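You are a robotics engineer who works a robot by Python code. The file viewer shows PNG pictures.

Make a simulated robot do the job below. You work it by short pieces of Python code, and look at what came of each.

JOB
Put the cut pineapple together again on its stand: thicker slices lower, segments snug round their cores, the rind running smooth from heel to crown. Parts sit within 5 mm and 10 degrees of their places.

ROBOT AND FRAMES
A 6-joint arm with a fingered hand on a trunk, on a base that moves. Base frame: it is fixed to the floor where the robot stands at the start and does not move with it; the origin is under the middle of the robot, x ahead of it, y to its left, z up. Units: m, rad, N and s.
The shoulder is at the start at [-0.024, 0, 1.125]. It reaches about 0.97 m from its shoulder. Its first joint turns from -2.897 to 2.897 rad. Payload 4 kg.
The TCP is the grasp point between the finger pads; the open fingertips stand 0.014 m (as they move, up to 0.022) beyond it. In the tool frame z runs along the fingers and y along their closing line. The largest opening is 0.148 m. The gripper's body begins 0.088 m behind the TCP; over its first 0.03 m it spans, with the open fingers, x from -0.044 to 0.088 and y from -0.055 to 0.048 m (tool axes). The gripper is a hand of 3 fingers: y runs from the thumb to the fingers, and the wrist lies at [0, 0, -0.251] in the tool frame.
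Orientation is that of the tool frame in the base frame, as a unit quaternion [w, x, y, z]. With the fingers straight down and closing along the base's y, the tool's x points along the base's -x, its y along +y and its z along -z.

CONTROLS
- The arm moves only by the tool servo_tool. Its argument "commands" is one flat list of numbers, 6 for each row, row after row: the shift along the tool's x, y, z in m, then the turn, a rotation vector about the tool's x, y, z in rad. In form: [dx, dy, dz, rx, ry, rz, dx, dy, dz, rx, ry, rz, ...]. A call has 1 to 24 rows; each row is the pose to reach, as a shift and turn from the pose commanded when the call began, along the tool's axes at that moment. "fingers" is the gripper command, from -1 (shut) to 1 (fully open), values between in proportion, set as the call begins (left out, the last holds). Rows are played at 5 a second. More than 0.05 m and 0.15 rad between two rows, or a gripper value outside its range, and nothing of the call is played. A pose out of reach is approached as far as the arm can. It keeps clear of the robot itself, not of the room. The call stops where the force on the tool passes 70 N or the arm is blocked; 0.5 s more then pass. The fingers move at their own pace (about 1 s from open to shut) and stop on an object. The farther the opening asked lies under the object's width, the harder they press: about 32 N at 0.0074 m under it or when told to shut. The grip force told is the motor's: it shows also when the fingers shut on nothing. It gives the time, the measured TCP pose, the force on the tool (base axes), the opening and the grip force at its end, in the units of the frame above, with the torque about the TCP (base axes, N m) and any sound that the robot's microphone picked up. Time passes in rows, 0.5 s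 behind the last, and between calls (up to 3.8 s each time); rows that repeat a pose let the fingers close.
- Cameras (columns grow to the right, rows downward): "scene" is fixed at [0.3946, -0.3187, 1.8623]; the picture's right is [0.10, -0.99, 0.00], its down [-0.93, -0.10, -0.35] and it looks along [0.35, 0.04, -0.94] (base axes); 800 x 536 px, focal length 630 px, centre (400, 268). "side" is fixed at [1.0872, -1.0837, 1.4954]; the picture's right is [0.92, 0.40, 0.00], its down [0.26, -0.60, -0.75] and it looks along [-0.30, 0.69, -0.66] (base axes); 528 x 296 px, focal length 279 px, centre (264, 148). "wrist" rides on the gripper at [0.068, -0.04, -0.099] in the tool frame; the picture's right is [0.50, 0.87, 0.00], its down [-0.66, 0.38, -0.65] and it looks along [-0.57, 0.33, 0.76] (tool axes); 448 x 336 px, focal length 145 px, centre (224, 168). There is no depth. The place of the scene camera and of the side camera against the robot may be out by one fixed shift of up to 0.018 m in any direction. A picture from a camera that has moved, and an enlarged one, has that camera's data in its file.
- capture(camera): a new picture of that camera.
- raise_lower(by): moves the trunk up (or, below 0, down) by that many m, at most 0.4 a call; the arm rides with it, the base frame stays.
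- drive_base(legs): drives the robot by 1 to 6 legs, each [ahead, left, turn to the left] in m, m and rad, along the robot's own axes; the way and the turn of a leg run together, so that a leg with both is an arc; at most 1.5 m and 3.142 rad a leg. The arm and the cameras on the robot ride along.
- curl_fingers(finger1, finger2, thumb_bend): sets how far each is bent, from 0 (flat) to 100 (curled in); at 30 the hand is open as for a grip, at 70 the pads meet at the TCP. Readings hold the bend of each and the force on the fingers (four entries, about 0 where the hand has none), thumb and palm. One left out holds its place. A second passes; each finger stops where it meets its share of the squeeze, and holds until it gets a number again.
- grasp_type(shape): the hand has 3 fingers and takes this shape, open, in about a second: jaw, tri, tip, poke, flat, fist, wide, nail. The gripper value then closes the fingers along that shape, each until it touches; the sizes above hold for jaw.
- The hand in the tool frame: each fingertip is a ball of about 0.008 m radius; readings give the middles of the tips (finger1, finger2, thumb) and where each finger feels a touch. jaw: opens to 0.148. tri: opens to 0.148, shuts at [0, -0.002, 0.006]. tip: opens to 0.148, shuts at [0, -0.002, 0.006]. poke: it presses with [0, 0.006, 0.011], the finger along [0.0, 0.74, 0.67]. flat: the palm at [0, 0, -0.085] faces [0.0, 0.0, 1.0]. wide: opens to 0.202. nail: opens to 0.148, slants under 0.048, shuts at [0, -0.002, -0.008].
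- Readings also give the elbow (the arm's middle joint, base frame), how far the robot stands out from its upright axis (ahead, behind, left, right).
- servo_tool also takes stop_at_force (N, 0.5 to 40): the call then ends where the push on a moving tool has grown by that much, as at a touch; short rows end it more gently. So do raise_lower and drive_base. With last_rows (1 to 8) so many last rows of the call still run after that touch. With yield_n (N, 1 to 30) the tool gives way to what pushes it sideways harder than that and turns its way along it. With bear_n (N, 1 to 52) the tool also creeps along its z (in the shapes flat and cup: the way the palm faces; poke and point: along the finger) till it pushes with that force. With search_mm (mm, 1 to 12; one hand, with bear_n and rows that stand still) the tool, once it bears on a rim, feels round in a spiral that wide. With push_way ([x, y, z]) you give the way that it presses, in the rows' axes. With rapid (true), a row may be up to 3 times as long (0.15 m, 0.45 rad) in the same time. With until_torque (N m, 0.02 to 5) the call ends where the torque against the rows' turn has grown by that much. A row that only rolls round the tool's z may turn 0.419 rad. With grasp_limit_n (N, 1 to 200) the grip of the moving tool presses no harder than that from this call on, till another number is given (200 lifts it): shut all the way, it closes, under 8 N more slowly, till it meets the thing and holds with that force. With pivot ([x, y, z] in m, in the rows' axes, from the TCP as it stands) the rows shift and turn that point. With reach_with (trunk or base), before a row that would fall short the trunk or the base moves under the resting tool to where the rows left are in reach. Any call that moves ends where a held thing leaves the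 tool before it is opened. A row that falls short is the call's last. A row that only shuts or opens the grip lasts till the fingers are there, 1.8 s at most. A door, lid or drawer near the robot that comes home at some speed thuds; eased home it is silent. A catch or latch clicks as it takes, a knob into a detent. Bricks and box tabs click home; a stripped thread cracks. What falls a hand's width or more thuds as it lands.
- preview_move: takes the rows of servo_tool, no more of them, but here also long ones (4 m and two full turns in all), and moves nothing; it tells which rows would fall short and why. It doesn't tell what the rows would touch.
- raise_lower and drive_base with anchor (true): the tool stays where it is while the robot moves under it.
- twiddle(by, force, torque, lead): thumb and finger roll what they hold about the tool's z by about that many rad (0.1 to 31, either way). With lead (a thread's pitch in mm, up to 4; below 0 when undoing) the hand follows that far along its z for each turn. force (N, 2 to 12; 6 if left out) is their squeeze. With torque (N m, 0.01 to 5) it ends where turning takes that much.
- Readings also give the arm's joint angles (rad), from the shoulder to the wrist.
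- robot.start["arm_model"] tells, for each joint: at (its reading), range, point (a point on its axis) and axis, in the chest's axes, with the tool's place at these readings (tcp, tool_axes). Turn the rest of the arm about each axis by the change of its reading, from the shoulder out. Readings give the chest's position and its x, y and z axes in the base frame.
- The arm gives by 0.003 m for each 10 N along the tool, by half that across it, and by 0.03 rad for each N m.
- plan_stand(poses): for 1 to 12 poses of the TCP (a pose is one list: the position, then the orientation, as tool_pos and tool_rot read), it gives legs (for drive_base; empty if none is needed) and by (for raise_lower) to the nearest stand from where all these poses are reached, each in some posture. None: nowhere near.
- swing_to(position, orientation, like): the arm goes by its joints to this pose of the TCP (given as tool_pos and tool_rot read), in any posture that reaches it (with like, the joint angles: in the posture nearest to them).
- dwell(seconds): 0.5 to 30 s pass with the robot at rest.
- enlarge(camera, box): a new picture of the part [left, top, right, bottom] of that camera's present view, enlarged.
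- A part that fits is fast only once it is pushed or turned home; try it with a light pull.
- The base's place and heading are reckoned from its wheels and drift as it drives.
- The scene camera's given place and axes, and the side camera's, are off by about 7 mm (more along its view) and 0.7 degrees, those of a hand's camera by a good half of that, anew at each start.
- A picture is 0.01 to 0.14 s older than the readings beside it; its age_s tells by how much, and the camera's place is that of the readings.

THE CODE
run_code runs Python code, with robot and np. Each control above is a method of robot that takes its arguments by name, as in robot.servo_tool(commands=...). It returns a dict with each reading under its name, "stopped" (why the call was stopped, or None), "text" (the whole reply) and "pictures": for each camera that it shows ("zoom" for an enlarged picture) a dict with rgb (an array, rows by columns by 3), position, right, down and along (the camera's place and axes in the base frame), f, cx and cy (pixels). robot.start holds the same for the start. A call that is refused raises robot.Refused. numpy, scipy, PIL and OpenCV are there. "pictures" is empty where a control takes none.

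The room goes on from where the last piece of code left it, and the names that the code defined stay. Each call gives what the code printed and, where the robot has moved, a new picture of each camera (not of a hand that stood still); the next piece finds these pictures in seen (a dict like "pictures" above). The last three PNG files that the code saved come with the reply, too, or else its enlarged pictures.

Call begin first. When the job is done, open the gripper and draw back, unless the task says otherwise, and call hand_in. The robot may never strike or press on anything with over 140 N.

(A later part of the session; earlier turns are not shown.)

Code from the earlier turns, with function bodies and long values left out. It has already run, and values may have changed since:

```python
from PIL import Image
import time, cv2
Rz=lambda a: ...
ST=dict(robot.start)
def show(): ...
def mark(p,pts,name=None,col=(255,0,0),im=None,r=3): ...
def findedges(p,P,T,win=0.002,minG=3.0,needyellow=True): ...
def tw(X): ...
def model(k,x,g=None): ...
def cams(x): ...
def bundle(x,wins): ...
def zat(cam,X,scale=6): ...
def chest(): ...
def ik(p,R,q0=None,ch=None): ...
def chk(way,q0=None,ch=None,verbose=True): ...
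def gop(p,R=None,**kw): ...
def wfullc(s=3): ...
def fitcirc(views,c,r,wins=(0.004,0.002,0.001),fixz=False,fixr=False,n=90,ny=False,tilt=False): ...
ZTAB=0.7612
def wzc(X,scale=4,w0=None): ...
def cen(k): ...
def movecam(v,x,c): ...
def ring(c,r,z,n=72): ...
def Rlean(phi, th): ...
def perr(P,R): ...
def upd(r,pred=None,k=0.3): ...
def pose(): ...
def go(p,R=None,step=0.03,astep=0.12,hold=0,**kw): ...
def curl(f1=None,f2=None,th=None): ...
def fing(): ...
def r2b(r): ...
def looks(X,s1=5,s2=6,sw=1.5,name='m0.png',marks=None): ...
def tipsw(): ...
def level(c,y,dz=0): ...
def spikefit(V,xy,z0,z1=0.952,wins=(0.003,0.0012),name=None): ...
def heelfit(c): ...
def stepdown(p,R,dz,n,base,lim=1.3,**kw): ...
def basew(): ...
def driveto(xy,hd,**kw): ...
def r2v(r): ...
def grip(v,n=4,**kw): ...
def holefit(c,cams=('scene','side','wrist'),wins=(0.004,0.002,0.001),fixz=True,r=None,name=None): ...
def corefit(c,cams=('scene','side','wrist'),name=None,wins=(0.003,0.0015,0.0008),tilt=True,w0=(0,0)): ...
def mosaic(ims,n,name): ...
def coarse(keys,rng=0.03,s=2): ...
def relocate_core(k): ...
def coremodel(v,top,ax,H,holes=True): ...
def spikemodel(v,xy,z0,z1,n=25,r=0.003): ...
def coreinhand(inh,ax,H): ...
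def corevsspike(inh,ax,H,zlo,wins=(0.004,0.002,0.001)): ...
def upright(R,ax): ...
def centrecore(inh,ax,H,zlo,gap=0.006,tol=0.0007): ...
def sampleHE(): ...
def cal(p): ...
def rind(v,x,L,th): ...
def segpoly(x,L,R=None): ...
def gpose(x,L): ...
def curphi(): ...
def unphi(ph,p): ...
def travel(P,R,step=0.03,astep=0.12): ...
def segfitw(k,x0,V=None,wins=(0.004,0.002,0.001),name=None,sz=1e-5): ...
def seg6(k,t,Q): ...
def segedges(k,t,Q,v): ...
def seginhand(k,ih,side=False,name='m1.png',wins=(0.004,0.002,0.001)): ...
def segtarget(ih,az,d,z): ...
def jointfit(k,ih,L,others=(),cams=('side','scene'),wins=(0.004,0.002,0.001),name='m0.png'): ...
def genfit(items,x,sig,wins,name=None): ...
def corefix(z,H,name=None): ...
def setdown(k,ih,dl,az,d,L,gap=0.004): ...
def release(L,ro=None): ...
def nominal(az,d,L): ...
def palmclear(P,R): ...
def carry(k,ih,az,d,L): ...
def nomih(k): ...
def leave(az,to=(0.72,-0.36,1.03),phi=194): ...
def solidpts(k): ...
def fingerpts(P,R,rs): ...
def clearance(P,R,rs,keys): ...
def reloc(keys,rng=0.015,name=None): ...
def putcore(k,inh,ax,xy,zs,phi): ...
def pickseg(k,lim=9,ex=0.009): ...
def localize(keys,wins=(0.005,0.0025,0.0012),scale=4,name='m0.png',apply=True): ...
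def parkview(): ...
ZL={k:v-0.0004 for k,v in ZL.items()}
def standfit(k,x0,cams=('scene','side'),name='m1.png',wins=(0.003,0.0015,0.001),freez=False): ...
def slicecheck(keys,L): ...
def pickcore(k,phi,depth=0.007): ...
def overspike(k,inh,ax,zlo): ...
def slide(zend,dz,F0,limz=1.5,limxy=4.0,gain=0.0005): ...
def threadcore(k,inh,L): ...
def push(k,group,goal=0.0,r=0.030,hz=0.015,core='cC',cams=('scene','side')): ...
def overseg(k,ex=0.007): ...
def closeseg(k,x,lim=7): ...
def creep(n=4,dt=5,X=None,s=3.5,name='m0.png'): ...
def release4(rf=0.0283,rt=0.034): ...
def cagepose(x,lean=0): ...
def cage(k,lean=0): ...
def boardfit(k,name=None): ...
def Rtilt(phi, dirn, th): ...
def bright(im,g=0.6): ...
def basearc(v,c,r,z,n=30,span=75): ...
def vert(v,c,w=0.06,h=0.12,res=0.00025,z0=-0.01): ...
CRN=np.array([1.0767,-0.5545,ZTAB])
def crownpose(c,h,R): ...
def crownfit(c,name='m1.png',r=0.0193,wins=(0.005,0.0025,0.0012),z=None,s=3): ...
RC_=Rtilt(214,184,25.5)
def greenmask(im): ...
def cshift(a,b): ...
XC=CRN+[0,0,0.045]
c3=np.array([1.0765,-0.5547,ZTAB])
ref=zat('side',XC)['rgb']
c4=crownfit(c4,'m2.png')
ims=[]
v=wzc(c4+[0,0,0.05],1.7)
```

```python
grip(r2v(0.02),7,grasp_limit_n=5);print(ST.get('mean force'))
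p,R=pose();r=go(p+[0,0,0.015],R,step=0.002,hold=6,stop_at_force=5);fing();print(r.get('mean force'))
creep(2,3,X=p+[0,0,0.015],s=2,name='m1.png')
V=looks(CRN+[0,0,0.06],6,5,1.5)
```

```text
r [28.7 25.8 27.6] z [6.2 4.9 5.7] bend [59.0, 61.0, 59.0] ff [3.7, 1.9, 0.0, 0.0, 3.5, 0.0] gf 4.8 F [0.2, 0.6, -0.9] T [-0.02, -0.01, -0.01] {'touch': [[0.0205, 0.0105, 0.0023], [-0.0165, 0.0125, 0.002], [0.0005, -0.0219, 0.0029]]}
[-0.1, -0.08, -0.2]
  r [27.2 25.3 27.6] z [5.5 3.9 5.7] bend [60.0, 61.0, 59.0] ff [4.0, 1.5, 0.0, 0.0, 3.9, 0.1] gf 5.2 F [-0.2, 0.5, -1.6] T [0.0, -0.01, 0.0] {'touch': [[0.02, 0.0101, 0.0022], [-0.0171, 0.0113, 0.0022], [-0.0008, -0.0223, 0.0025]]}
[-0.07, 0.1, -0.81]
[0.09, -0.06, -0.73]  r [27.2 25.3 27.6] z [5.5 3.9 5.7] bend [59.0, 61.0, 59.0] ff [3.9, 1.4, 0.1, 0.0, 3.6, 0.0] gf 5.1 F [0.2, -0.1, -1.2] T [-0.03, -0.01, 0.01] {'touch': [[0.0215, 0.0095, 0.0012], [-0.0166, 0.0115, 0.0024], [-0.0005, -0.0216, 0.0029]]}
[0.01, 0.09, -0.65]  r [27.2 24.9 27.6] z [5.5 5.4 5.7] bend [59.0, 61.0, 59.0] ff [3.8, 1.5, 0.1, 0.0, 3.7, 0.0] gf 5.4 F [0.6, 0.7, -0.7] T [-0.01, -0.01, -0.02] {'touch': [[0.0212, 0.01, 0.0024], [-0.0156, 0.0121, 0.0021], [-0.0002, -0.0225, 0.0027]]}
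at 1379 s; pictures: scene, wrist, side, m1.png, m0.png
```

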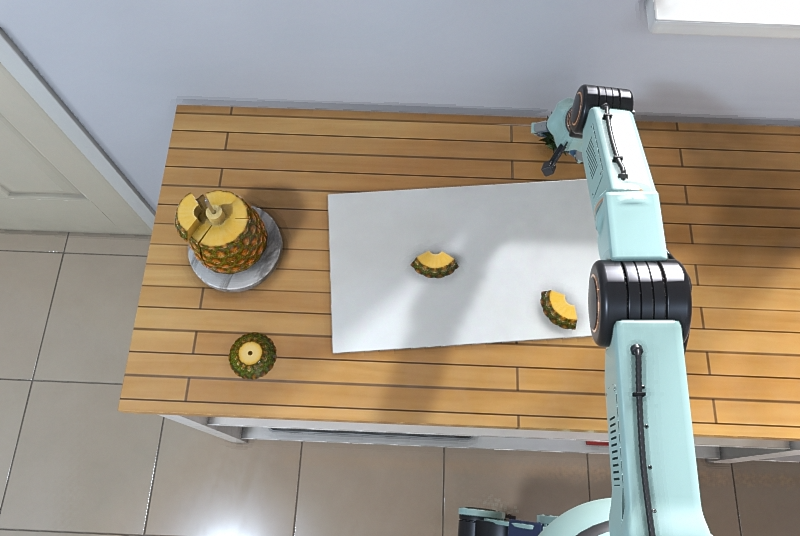

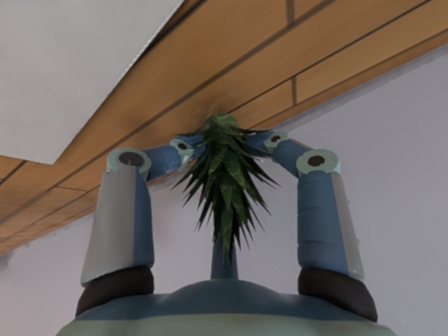

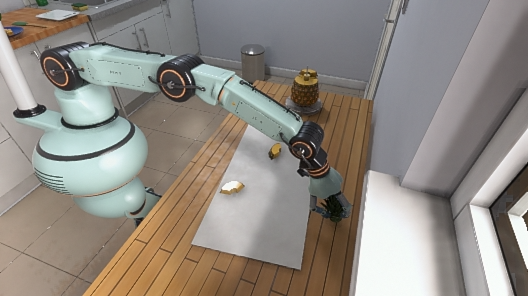

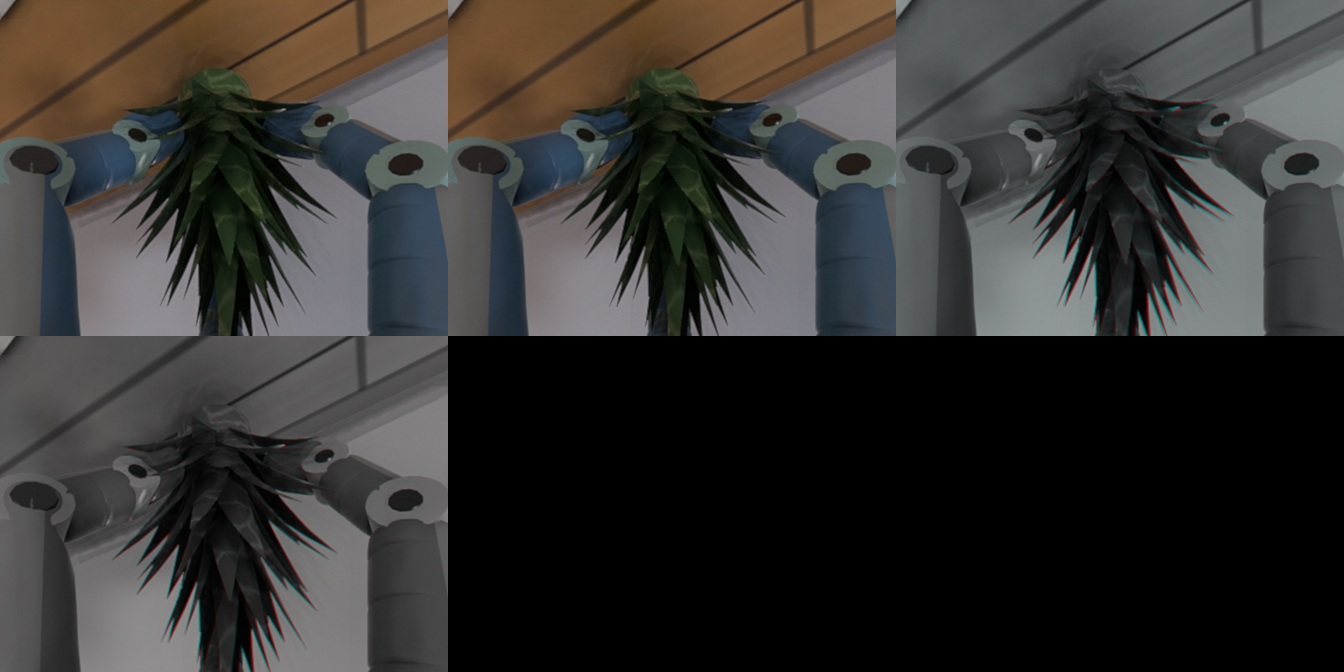

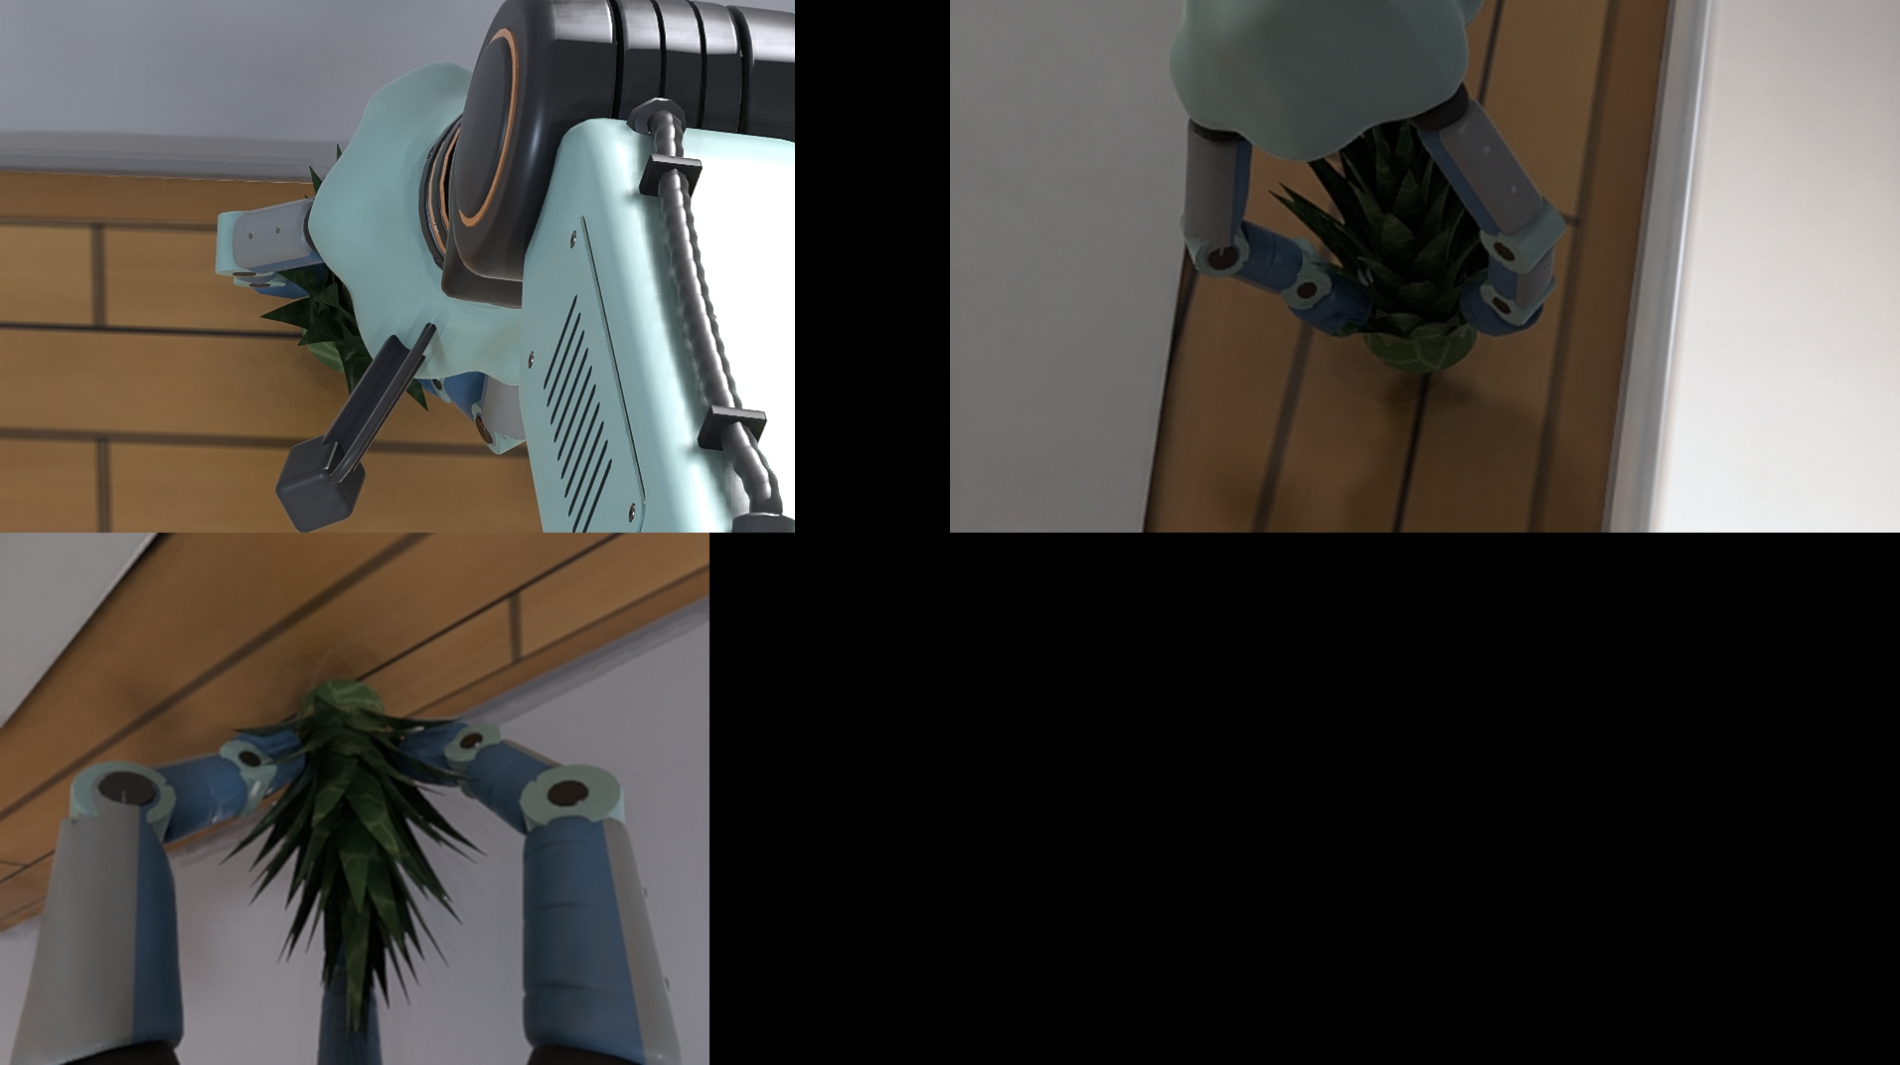

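```python
p,R=pose()
go(p+[-0.05,0,0.02],R,step=0.006);go([0.88,-0.53,0.865],R,step=0.012);fing()
upd(robot.dwell(seconds=0.6),k=0.1)
p,R=pose();vw=wzc(p,1.5);vs=zat('side',p+[0,0,0.01],5);vc=zat('scene',p)
# first guess: axis between the hand's and the vertical
ax=-R[:,2]*0.5+np.array([0,0,0.5]);ax/=np.linalg.norm(ax);G0=p+0.004*R[:,2]
def crownpts(b,ax):
    e1=np.cross(ax,[0,1,0]);e1/=np.linalg.norm(e1);e2=np.cross(ax,e1);a=np.radians(np.arange(0,360,10))[:,None]
    return np.vstack([b+0.0193*(np.cos(a)*e1+np.sin(a)*e2),b+np.arange(0,0.111,0.01)[:,None]*ax])
X=crownpts(G0-0.04*ax,ax)
mosaic([cv2.resize(mark(v,X,r=1,im=bright(v['rgb']).copy()),None,fx=s,fy=s,interpolation=cv2.INTER_CUBIC) for v,s in((vw,2),(vs,2))],2,'m0.png')
```

```text
r [27.2 25.2 27.6] z [5.2 3.9 5.7] bend [60.0, 61.0, 59.0] ff [4.1, 1.4, 0.0, 0.0, 3.7, 0.0] gf 5.1 F [0.6, 0.5, -0.5] T [0.03, -0.03, -0.01] {'touch': [[0.0199, 0.0091, 0.0019], [-0.0157, 0.0117, 0.0015], [0.0, -0.0218, 0.0026]]}
at 1385 s; pictures: scene, wrist, side, m0.png
```

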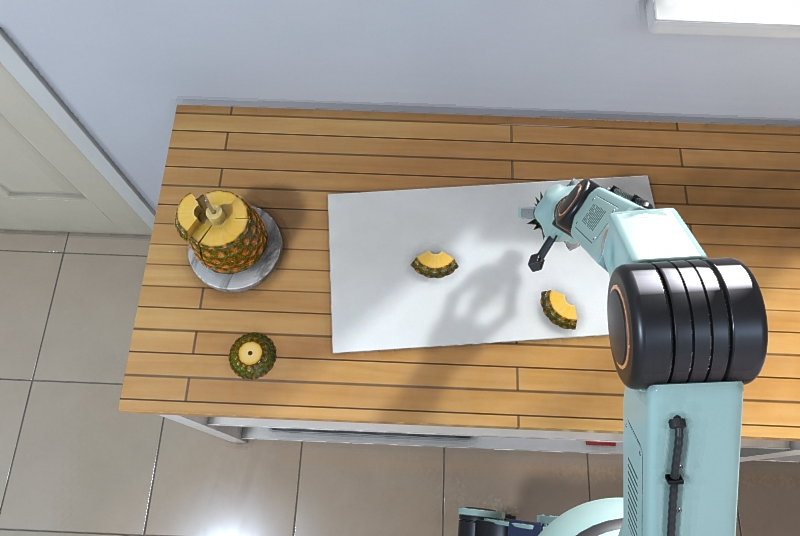

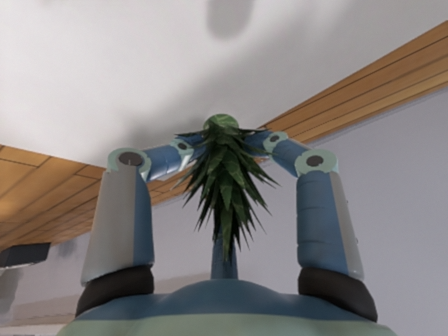

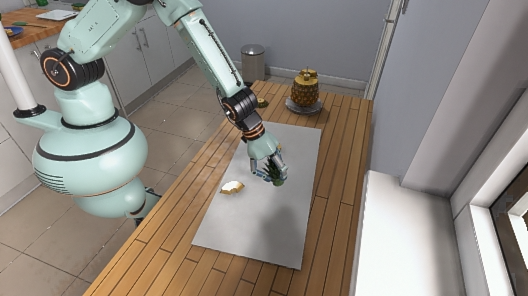

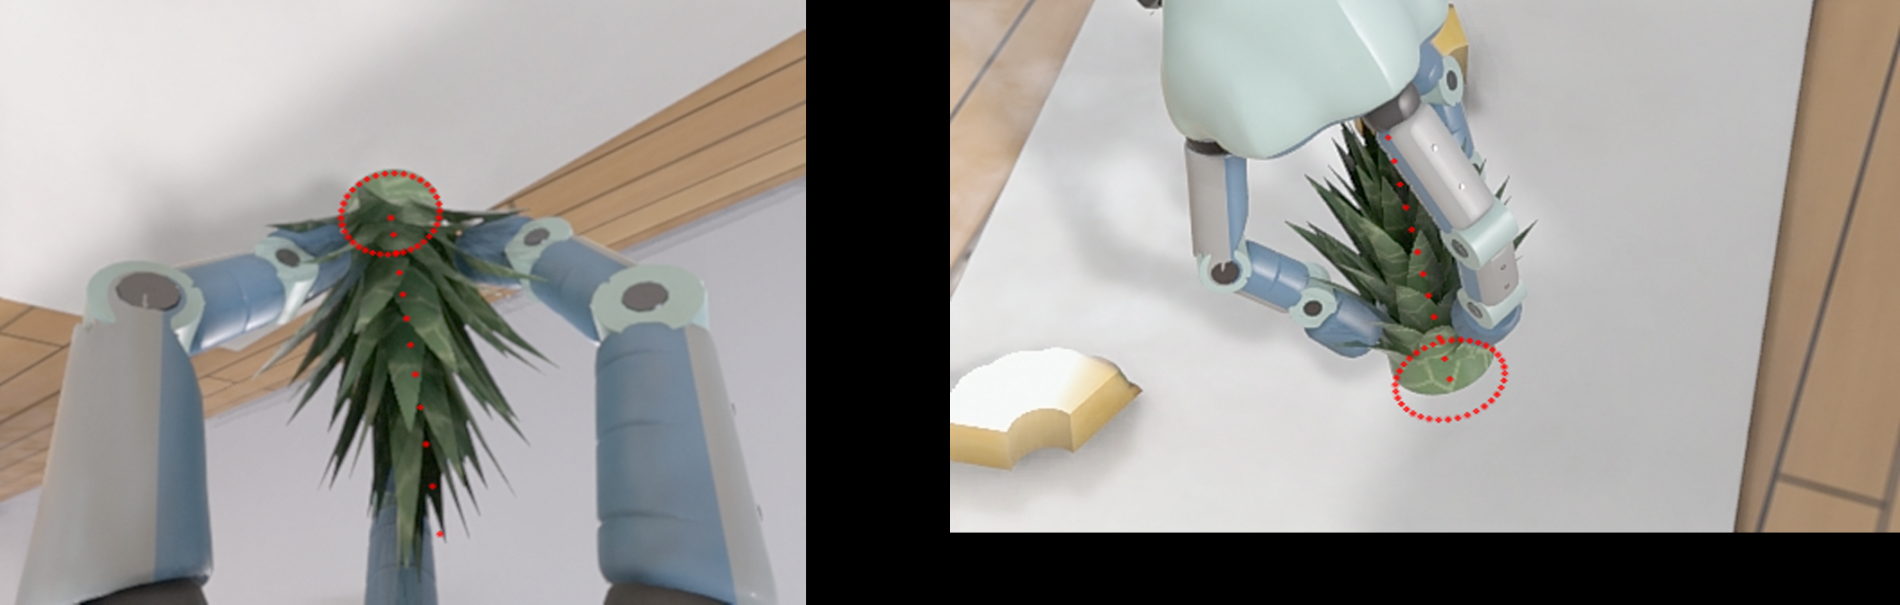

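```python
p,R=pose();axw=np.array([-0.285,-0.045,0.957]);axw/=np.linalg.norm(axw);axc=R.T@axw
bc=R.T@(G0-0.039*axw-p);print(axc,bc)
Ru=upright(R,axc);ims=[];VS=[]
for dy in(0,-60,35):
    R2=Rz(dy)@Ru;travel([0.86,-0.49,0.865],R2,step=0.01,astep=0.07);upd(robot.dwell(seconds=0.6),k=0.1);fing()
    p,R=pose();vs=zat('side',p+[0,0,0.01],5);VS.append((vs,p,R))
    ims.append(cv2.resize(mark(vs,crownpts(p+R@bc,R@axc),r=0.8,im=bright(vs['rgb']).copy())[:,130:400],None,fx=2.3,fy=2.3,interpolation=cv2.INTER_CUBIC))
mosaic(ims,3,'m0.png')
```

```text
[-0.1044  0.1248 -0.9867] [ 0.0041 -0.0049  0.0425]
  r [27.2 25.2 26.8] z [5.2 3.9 4.9] bend [60.0, 61.0, 59.0] ff [4.0, 1.5, 0.1, 0.0, 3.4, 0.0] gf 4.7 F [-0.5, 0.7, -2.0] T [0.02, 0.0, 0.0] {'touch': [[0.0197, 0.0097, 0.0015], [-0.0157, 0.0116, 0.001], [0.0005, -0.0215, 0.0027]]}
  r [27.2 25.2 26.8] z [5.2 3.9 4.9] bend [60.0, 61.0, 59.0] ff [3.9, 1.3, 0.1, 0.0, 3.3, 0.1] gf 5.3 F [1.1, 0.3, -0.6] T [-0.09, 0.0, 0.01] {'touch': [[0.0202, 0.0103, 0.0021], [-0.0164, 0.0115, 0.0009], [-0.0004, -0.0224, 0.003]]}
  r [27.2 24.4 26.8] z [5.2 3.9 4.9] bend [60.0, 62.0, 59.0] ff [3.6, 1.0, 0.0, 0.0, 3.3, 0.0] gf 5.1 F [-0.4, 0.0, -0.1] T [-0.02, 0.01, 0.0] {'touch': [[0.0203, 0.009, 0.0017], [-0.016, 0.0106, 0.0009], [0.0004, -0.0224, 0.0029]]}
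at 1397 s; pictures: scene, wrist, side, m0.png
```

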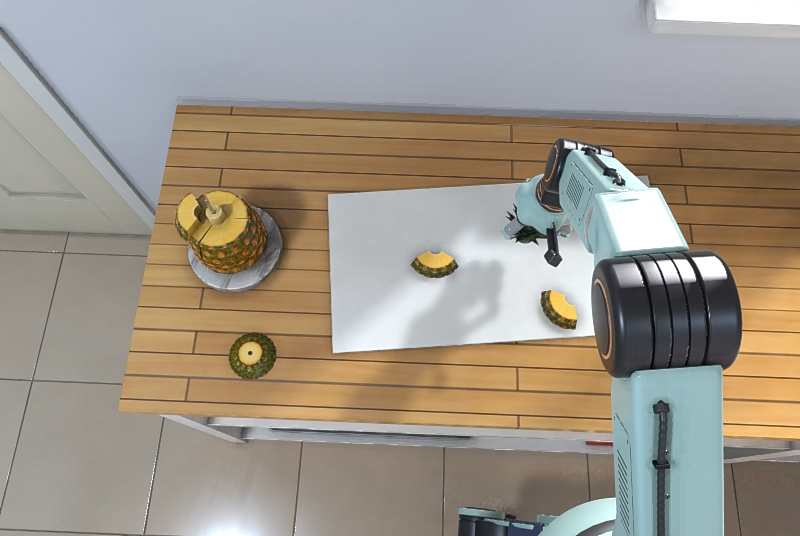

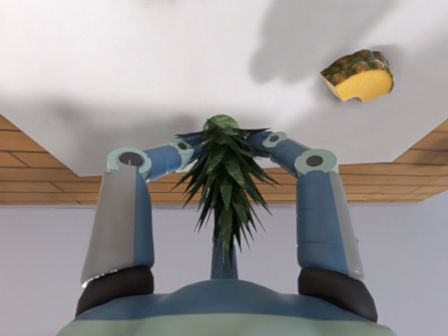

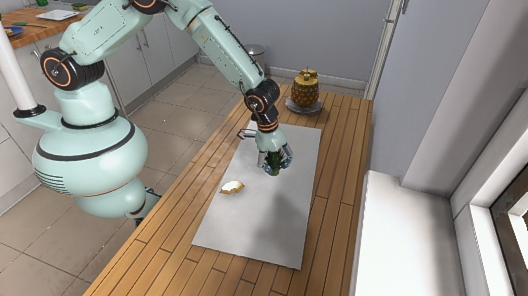

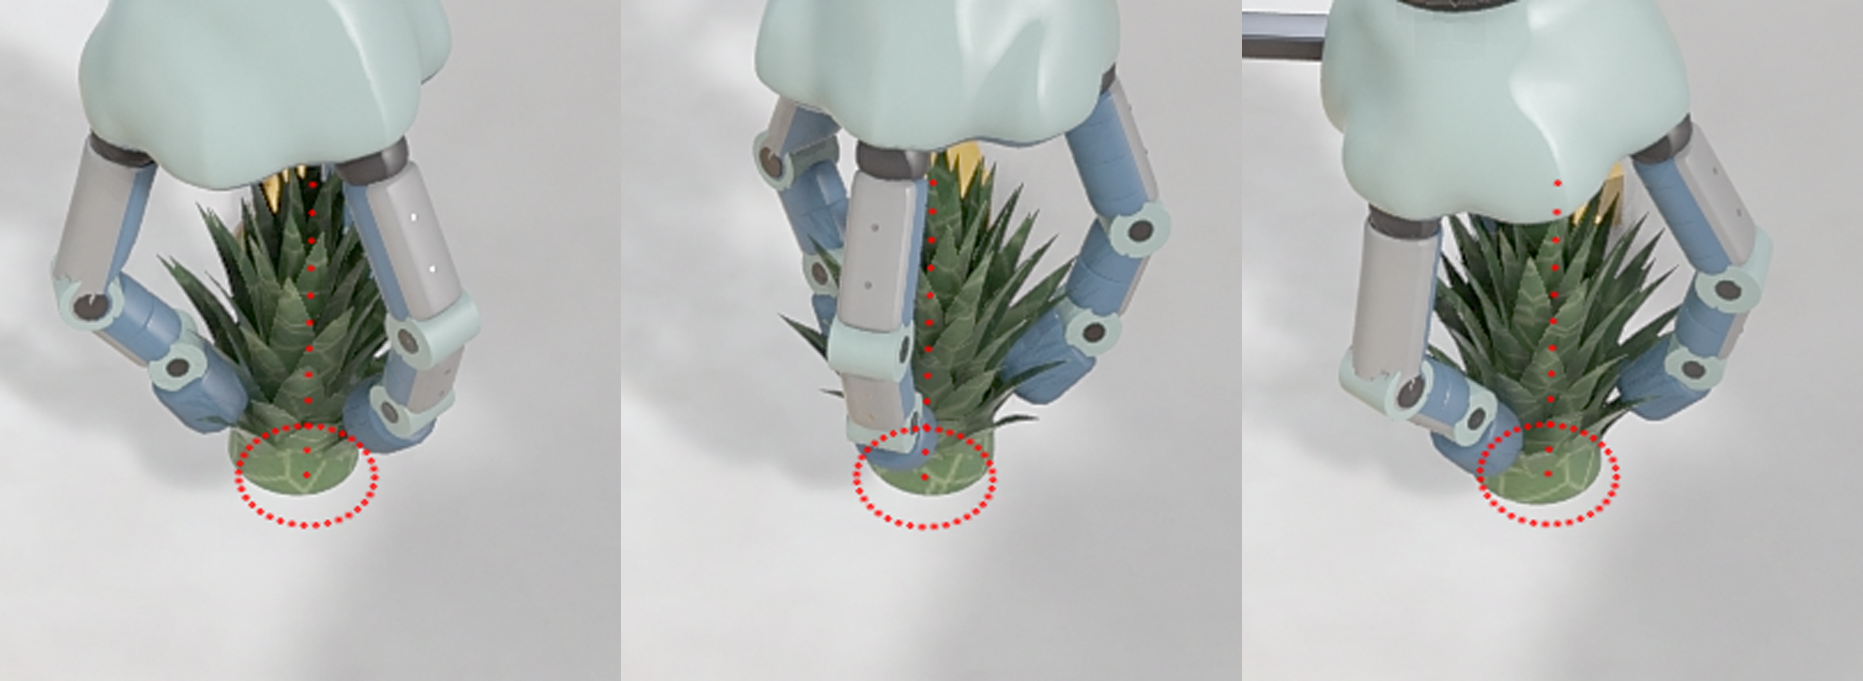

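```python
travel([0.80,-0.42,0.875],Ru,step=0.015,astep=0.08)
travel([0.735,-0.215,0.86],Ru,step=0.015,astep=0.08)
go([0.735,-0.215,0.818],Ru,step=0.005,stop_at_force=3);assert not ST['stopped']
r=upd(robot.dwell(seconds=1.5),k=0);F0=np.array(r['mean force']);print(F0);fing()
ok=slide(0.796,0.0012,F0,0.55,gain=0)
print(ok,pose()[0])
p,R=pose();V=looks(p-[0,0,0.01],6,6,1.5)
```

```text
[-0.13 -0.03 -0.76]
  r [25.6 25.4 26.8] z [5.  3.7 4.9] bend [60.0, 61.0, 59.0] ff [3.3, 1.0, 0.1, 0.0, 2.9, 0.0] gf 4.7 F [0.3, -0.1, -0.4] T [0.0, -0.02, 0.0] {'touch': [[0.0203, 0.01, 0.002], [-0.0164, 0.012, 0.001], [-0.0002, -0.021, 0.0033]]}
z 0.8161 dF [0.1 0.1 0.1] [3.0, 1.2] 3.1
z 0.8149 dF [-0.1 -0.1  0.2] [3.4, 1.5] 2.8
z 0.8137 dF [ 0.2  0.2 -0.2] [3.4, 1.5] 2.7
z 0.8125 dF [ 0.2  0.1 -0.1] [3.1, 1.0] 3.0
z 0.8113 dF [ 0.3  0.  -0.1] [3.0, 1.1] 2.9
z 0.8101 dF [ 0.5 -0.  -0. ] [3.4, 1.3] 2.7
z 0.8089 dF [0.2 0.1 0.2] [3.4, 1.5] 2.7
z 0.8077 dF [ 0.2 -0.3 -0.2] [3.3, 1.4] 2.7
z 0.8065 dF [ 0.2 -0.3  0.2] [3.1, 1.1] 2.8
z 0.8053 dF [-0.3  0.2  0.2] [3.1, 1.1] 2.7
z 0.8041 dF [ 0.7 -0.1 -0.1] [3.7, 1.1] 3.0
z 0.8029 dF [-0.1  0.2  0.5] [3.4, 1.2] 2.9
z 0.8017 dF [ 0.  -0.1  0.7] [2.9, 1.5] 3.0
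False [ 0.7348 -0.2153  0.8018]
at 1420 s; pictures: scene, wrist, side, m0.png
```

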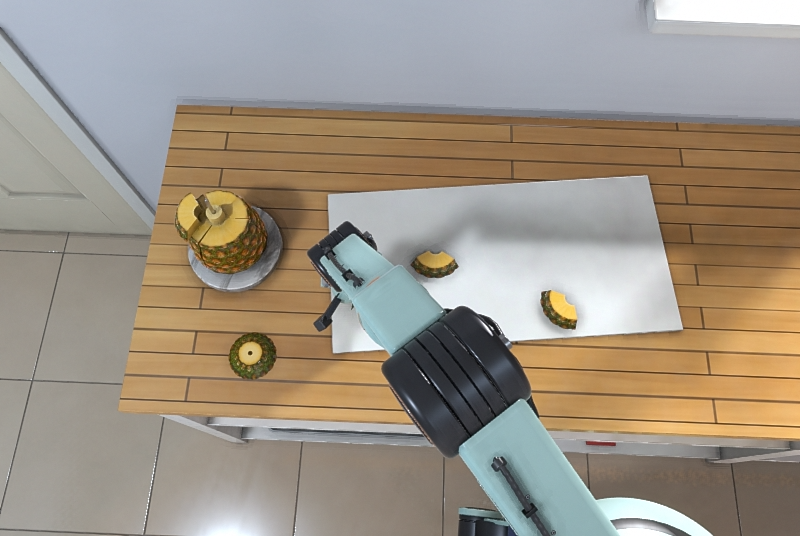

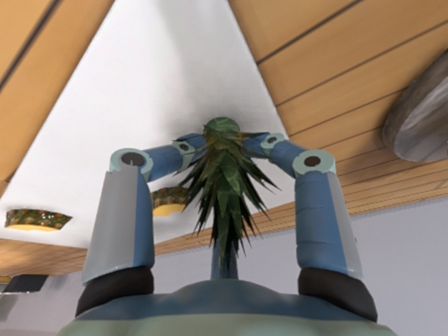

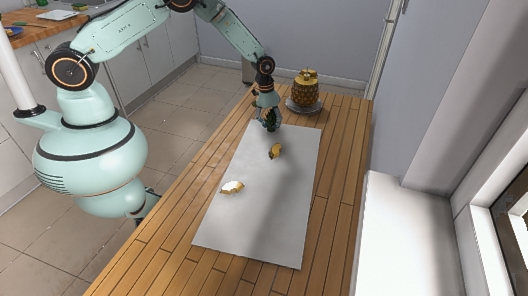

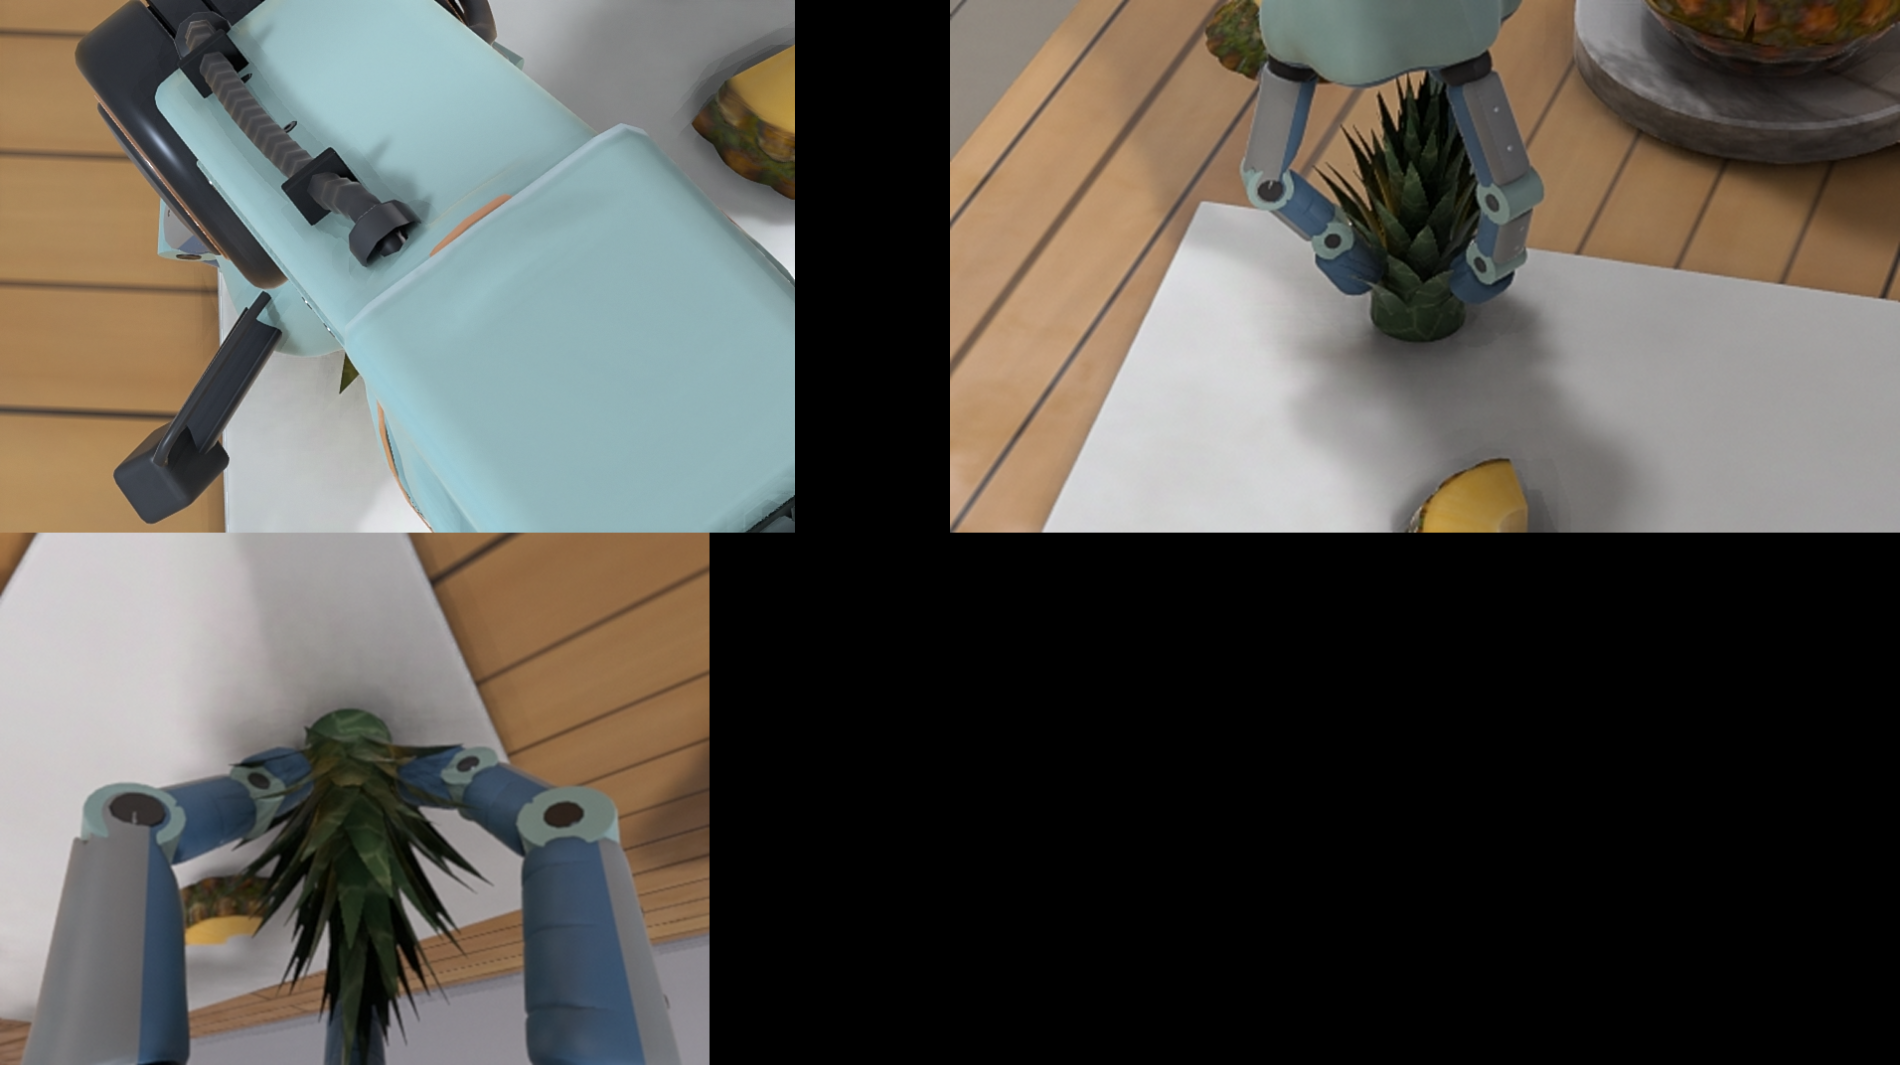

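```python
p,R=pose();XC=p-[0,0,0.0];ref=zat('side',XC)['rgb'];ims=[ref]
for r_ in(0.030,0.034,0.042,0.062):
    grip(r2v(r_),5);cur=zat('side',XC)['rgb'];s=cshift(ref,cur);print(r_,s);ims.append(cur);assert np.abs(s).max()<12
ref=cur
go(p+[0,0,0.04],R,step=0.005,stop_at_force=2);cur=zat('side',XC)['rgb'];print(cshift(ref,cur));assert not ST['stopped']
go(p+[0,0,0.13],R,step=0.01);cur=zat('side',XC)['rgb'];print(cshift(ref,cur));ims.append(cur)
mosaic(ims,3,'m0.png')
```

```text
r [30.  30.4 29.3] z [5.9 6.1 6.3] bend [58.0, 58.0, 59.0] ff [0.0, 0.0, 0.0, 0.0, 0.0, 0.0] gf 0.0 F [-0.1, -0.8, 0.2] T [0.01, 0.0, -0.01] {}
0.03 [-0.2  0.1]
  r [34.7 34.2 33.8] z [5.7 6.3 6.4] bend [56.0, 56.0, 56.0] ff [0.0, 0.1, 0.0, 0.1, 0.1, 0.0] gf 0.1 F [-0.2, -0.6, -0.6] T [-0.02, 0.0, 0.01] {}
0.034 [-0.2  0.1]
  r [41.9 42.4 41.6] z [6.  6.  6.1] bend [52.0, 52.0, 52.0] ff [0.0, 0.0, 0.1, 0.1, 0.0, 0.1] gf 0.1 F [-0.4, 0.2, 0.8] T [0.0, 0.0, -0.06] {}
0.042 [-0.2  0.1]
  r [60.6 60.8 60.7] z [5.9 5.8 5.7] bend [41.0, 41.0, 42.0] ff [0.0, 0.0, 0.0, 0.1, 0.0, 0.0] gf 0.2 F [-0.1, -0.4, -0.6] T [-0.02, 0.02, 0.0] {}
0.062 [-0.2  0.1]
[0. 0.]
[0.1 0.1]
at 1431 s; pictures: scene, wrist, side, m0.png
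```

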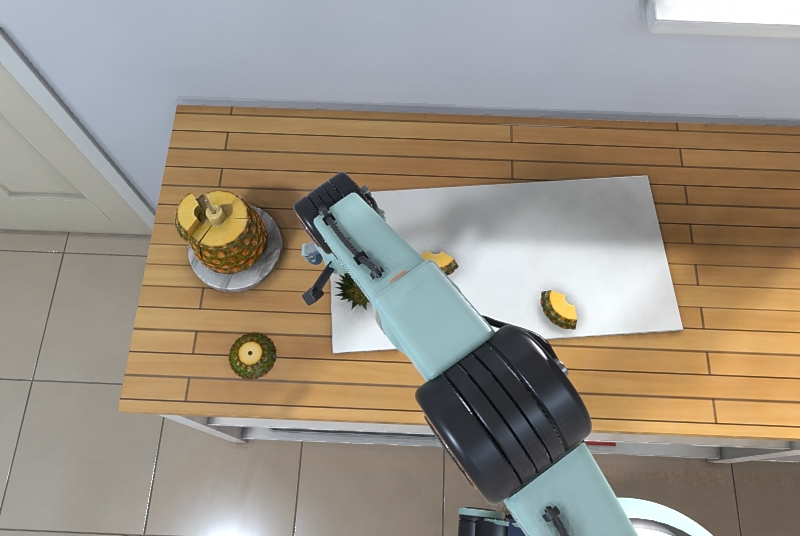

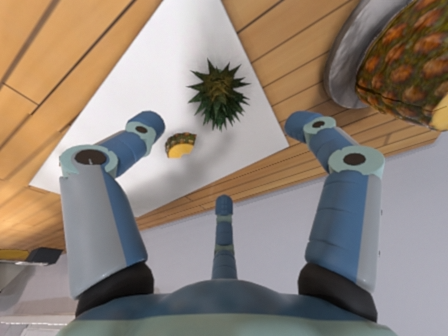

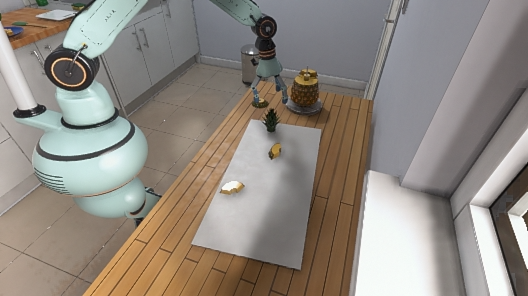

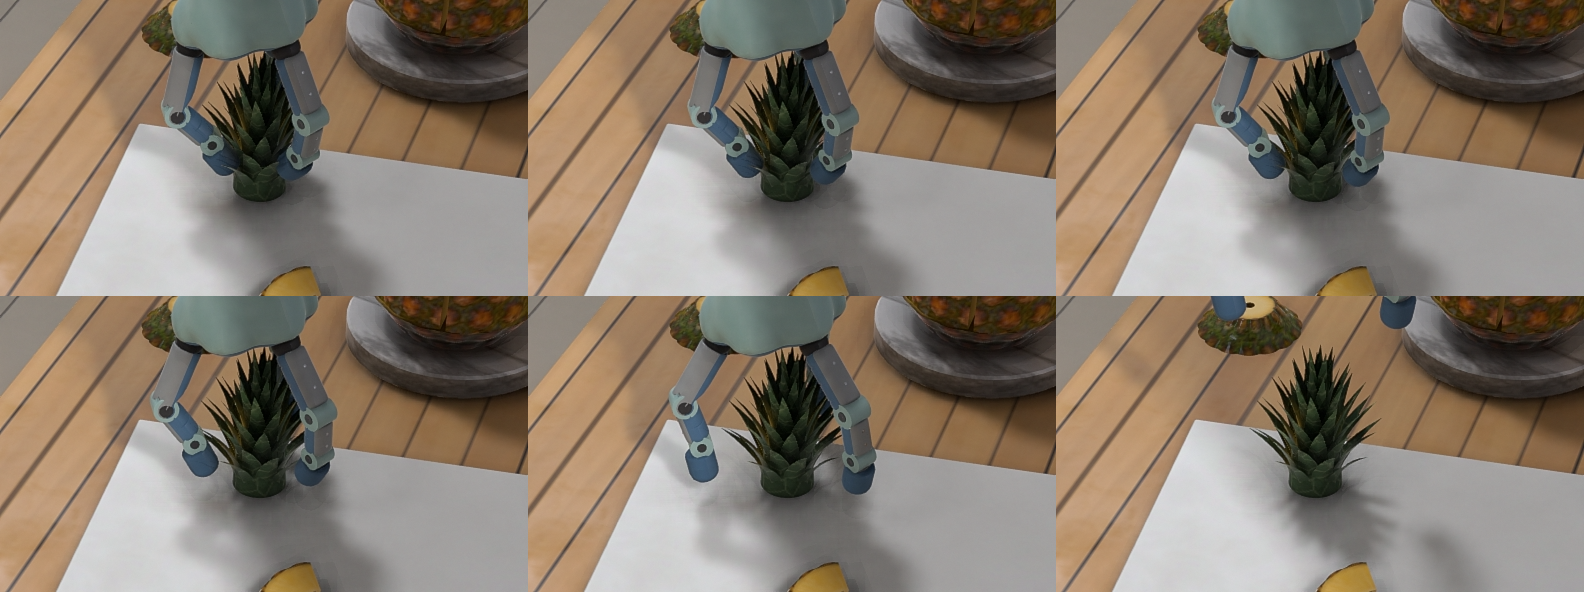

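```python
go(np.r_[pose()[0][:2],1.0],step=0.03)
travel([0.76,-0.80,1.0],Rlean(225,0)[0],step=0.04)
boardfit('c');boardfit('f')
ZB=ZTAB+0.006
V=[zat('scene',np.array([0.737,-0.215,0.79])),zat('side',np.array([0.737,-0.215,0.79]))]
x,info=genfit([(v,(lambda v:lambda x:basearc(v,x,x[2],ZB+0.0003))(v),False) for v in V[1:]],[0.737,-0.215,0.0178],[0.004,0.004,0.001],(0.005,0.002,0.001),'m1.png');print(x,info)
CRN=np.r_[x[:2],ZB]
driveto([0.238,-0.238],94)
```

```text
c [   0.8287   -0.339     0.7893 -176.1447] [-0. -0.  0. -0.] n [36, 36] med 0.06 inl 1.00
f [  0.7593  -0.5873   0.7897 133.9242] [ 2.   0.7 -0.6  0.3] n [36, 36] med 0.04 inl 1.00
[ 0.7317 -0.2143  0.0187] n [30] med 0.06 inl 1.00
base (array([ 0.2387, -0.2479]), np.float64(1.6241982175683736)) tool [ 0.7441 -0.4741  1.0019]
at 1438 s; pictures: scene, wrist, side, m1.png
```

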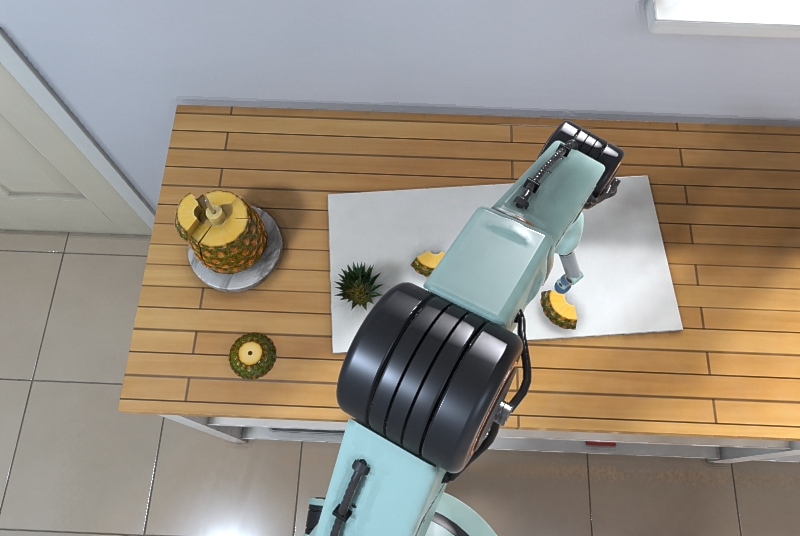

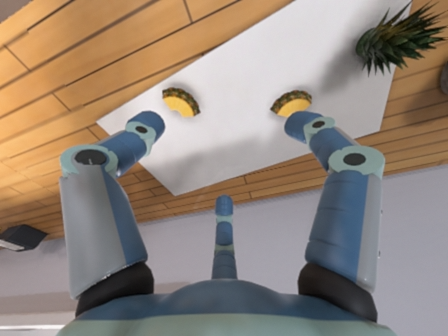

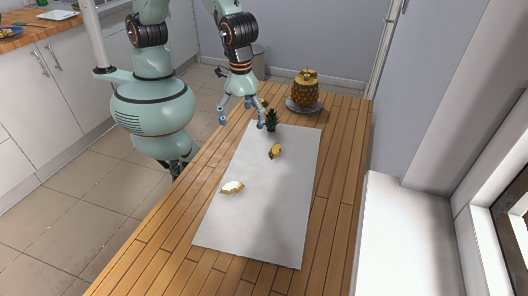

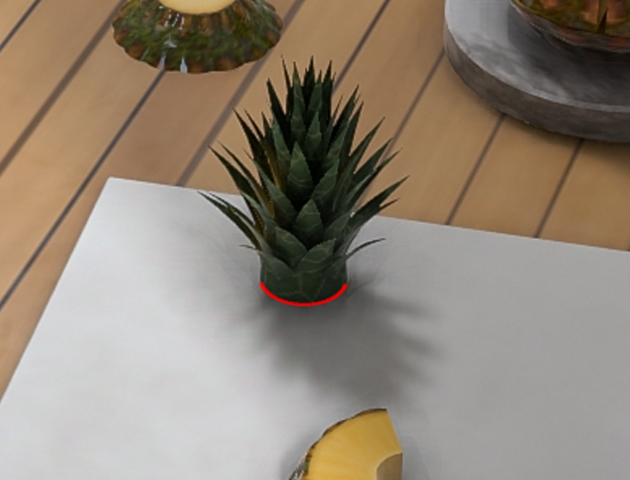

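```python
travel([0.77,-0.47,0.95],Rlean(225,0)[0]);grip(r2v(0.075),3)
reloc(['c','f'],rng=0.018,name='m1.png')
for az in(336.5,216.5):
    P,R=segtarget(nomih('f'),az,0.026,ZL[4]);print(ik(P,R,[1.3,0.8,0,1.2,0.15,1.1,-0.6 if az<300 else -2.6]))
xf=overseg('f')
```

```text
r [74.9 74.6 75.1] z [5.8 6.4 6.1] bend [34.0, 34.0, 34.0] ff [0.0, 0.1, 0.0, 0.0, 0.0, 0.1] gf 0.0 F [-1.0, -0.2, -0.7] T [0.02, -0.01, 0.0] {}
coarse 632 186 -0.0029999999999999853 -0.001499999999999984 0.5
loc [-0.0011 -0.0018  0.      0.01  ] {'c': 22, 'f': 36} med 0.17 inl 0.98
base (array([ 0.2403, -0.2486]), np.float64(1.6254864205861694))
(array([ 1.1216,  0.8367,  0.    ,  1.2899, -0.1026,  0.8115, -2.1488]), np.float64(1.4294832037964029e-05))
(array([ 1.1363,  0.9013,  0.    ,  1.1618,  0.0872,  1.2656, -0.1944]), np.float64(8.96559362635666e-06))
  r [34.6 35.6 34.3] z [6.  5.3 6.2] bend [55.0, 55.0, 55.0] ff [0.0, 0.0, 0.0, 0.0, 0.0, 0.0] gf 0.0 F [-1.0, -0.4, 0.7] T [0.0, 0.02, 0.03] {}
f [  0.7598  -0.5889   0.7897 133.2838] moved [ 0.5 -1.7  0.  -0.6] n [36] med 0.19 inl 0.97
f [  0.7608  -0.5885   0.7897 133.7474] moved [ 1.   0.4 -0.   0.5] n [35] med 0.12 inl 0.97
  r [35.4 36.  34.3] z [6.  6.1 6.2] bend [55.0, 55.0, 55.0] ff [0.0, 0.0, 0.0, 0.1, 0.0, 0.1] gf 0.1 F [0.4, 0.6, -0.1] T [-0.01, -0.02, 0.02] {}
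[-0.33, -0.08, 0.03]
f [  0.761   -0.588    0.7897 133.5727] moved [ 0.1  0.5  0.  -0.2] n [27] med 0.33 inl 0.96
err (array([-0.2, -0.7,  0.2]), array([-0.13,  0.  ,  0.23]))
at 1451 s; pictures: scene, wrist, side, m1.png, m2.png
```

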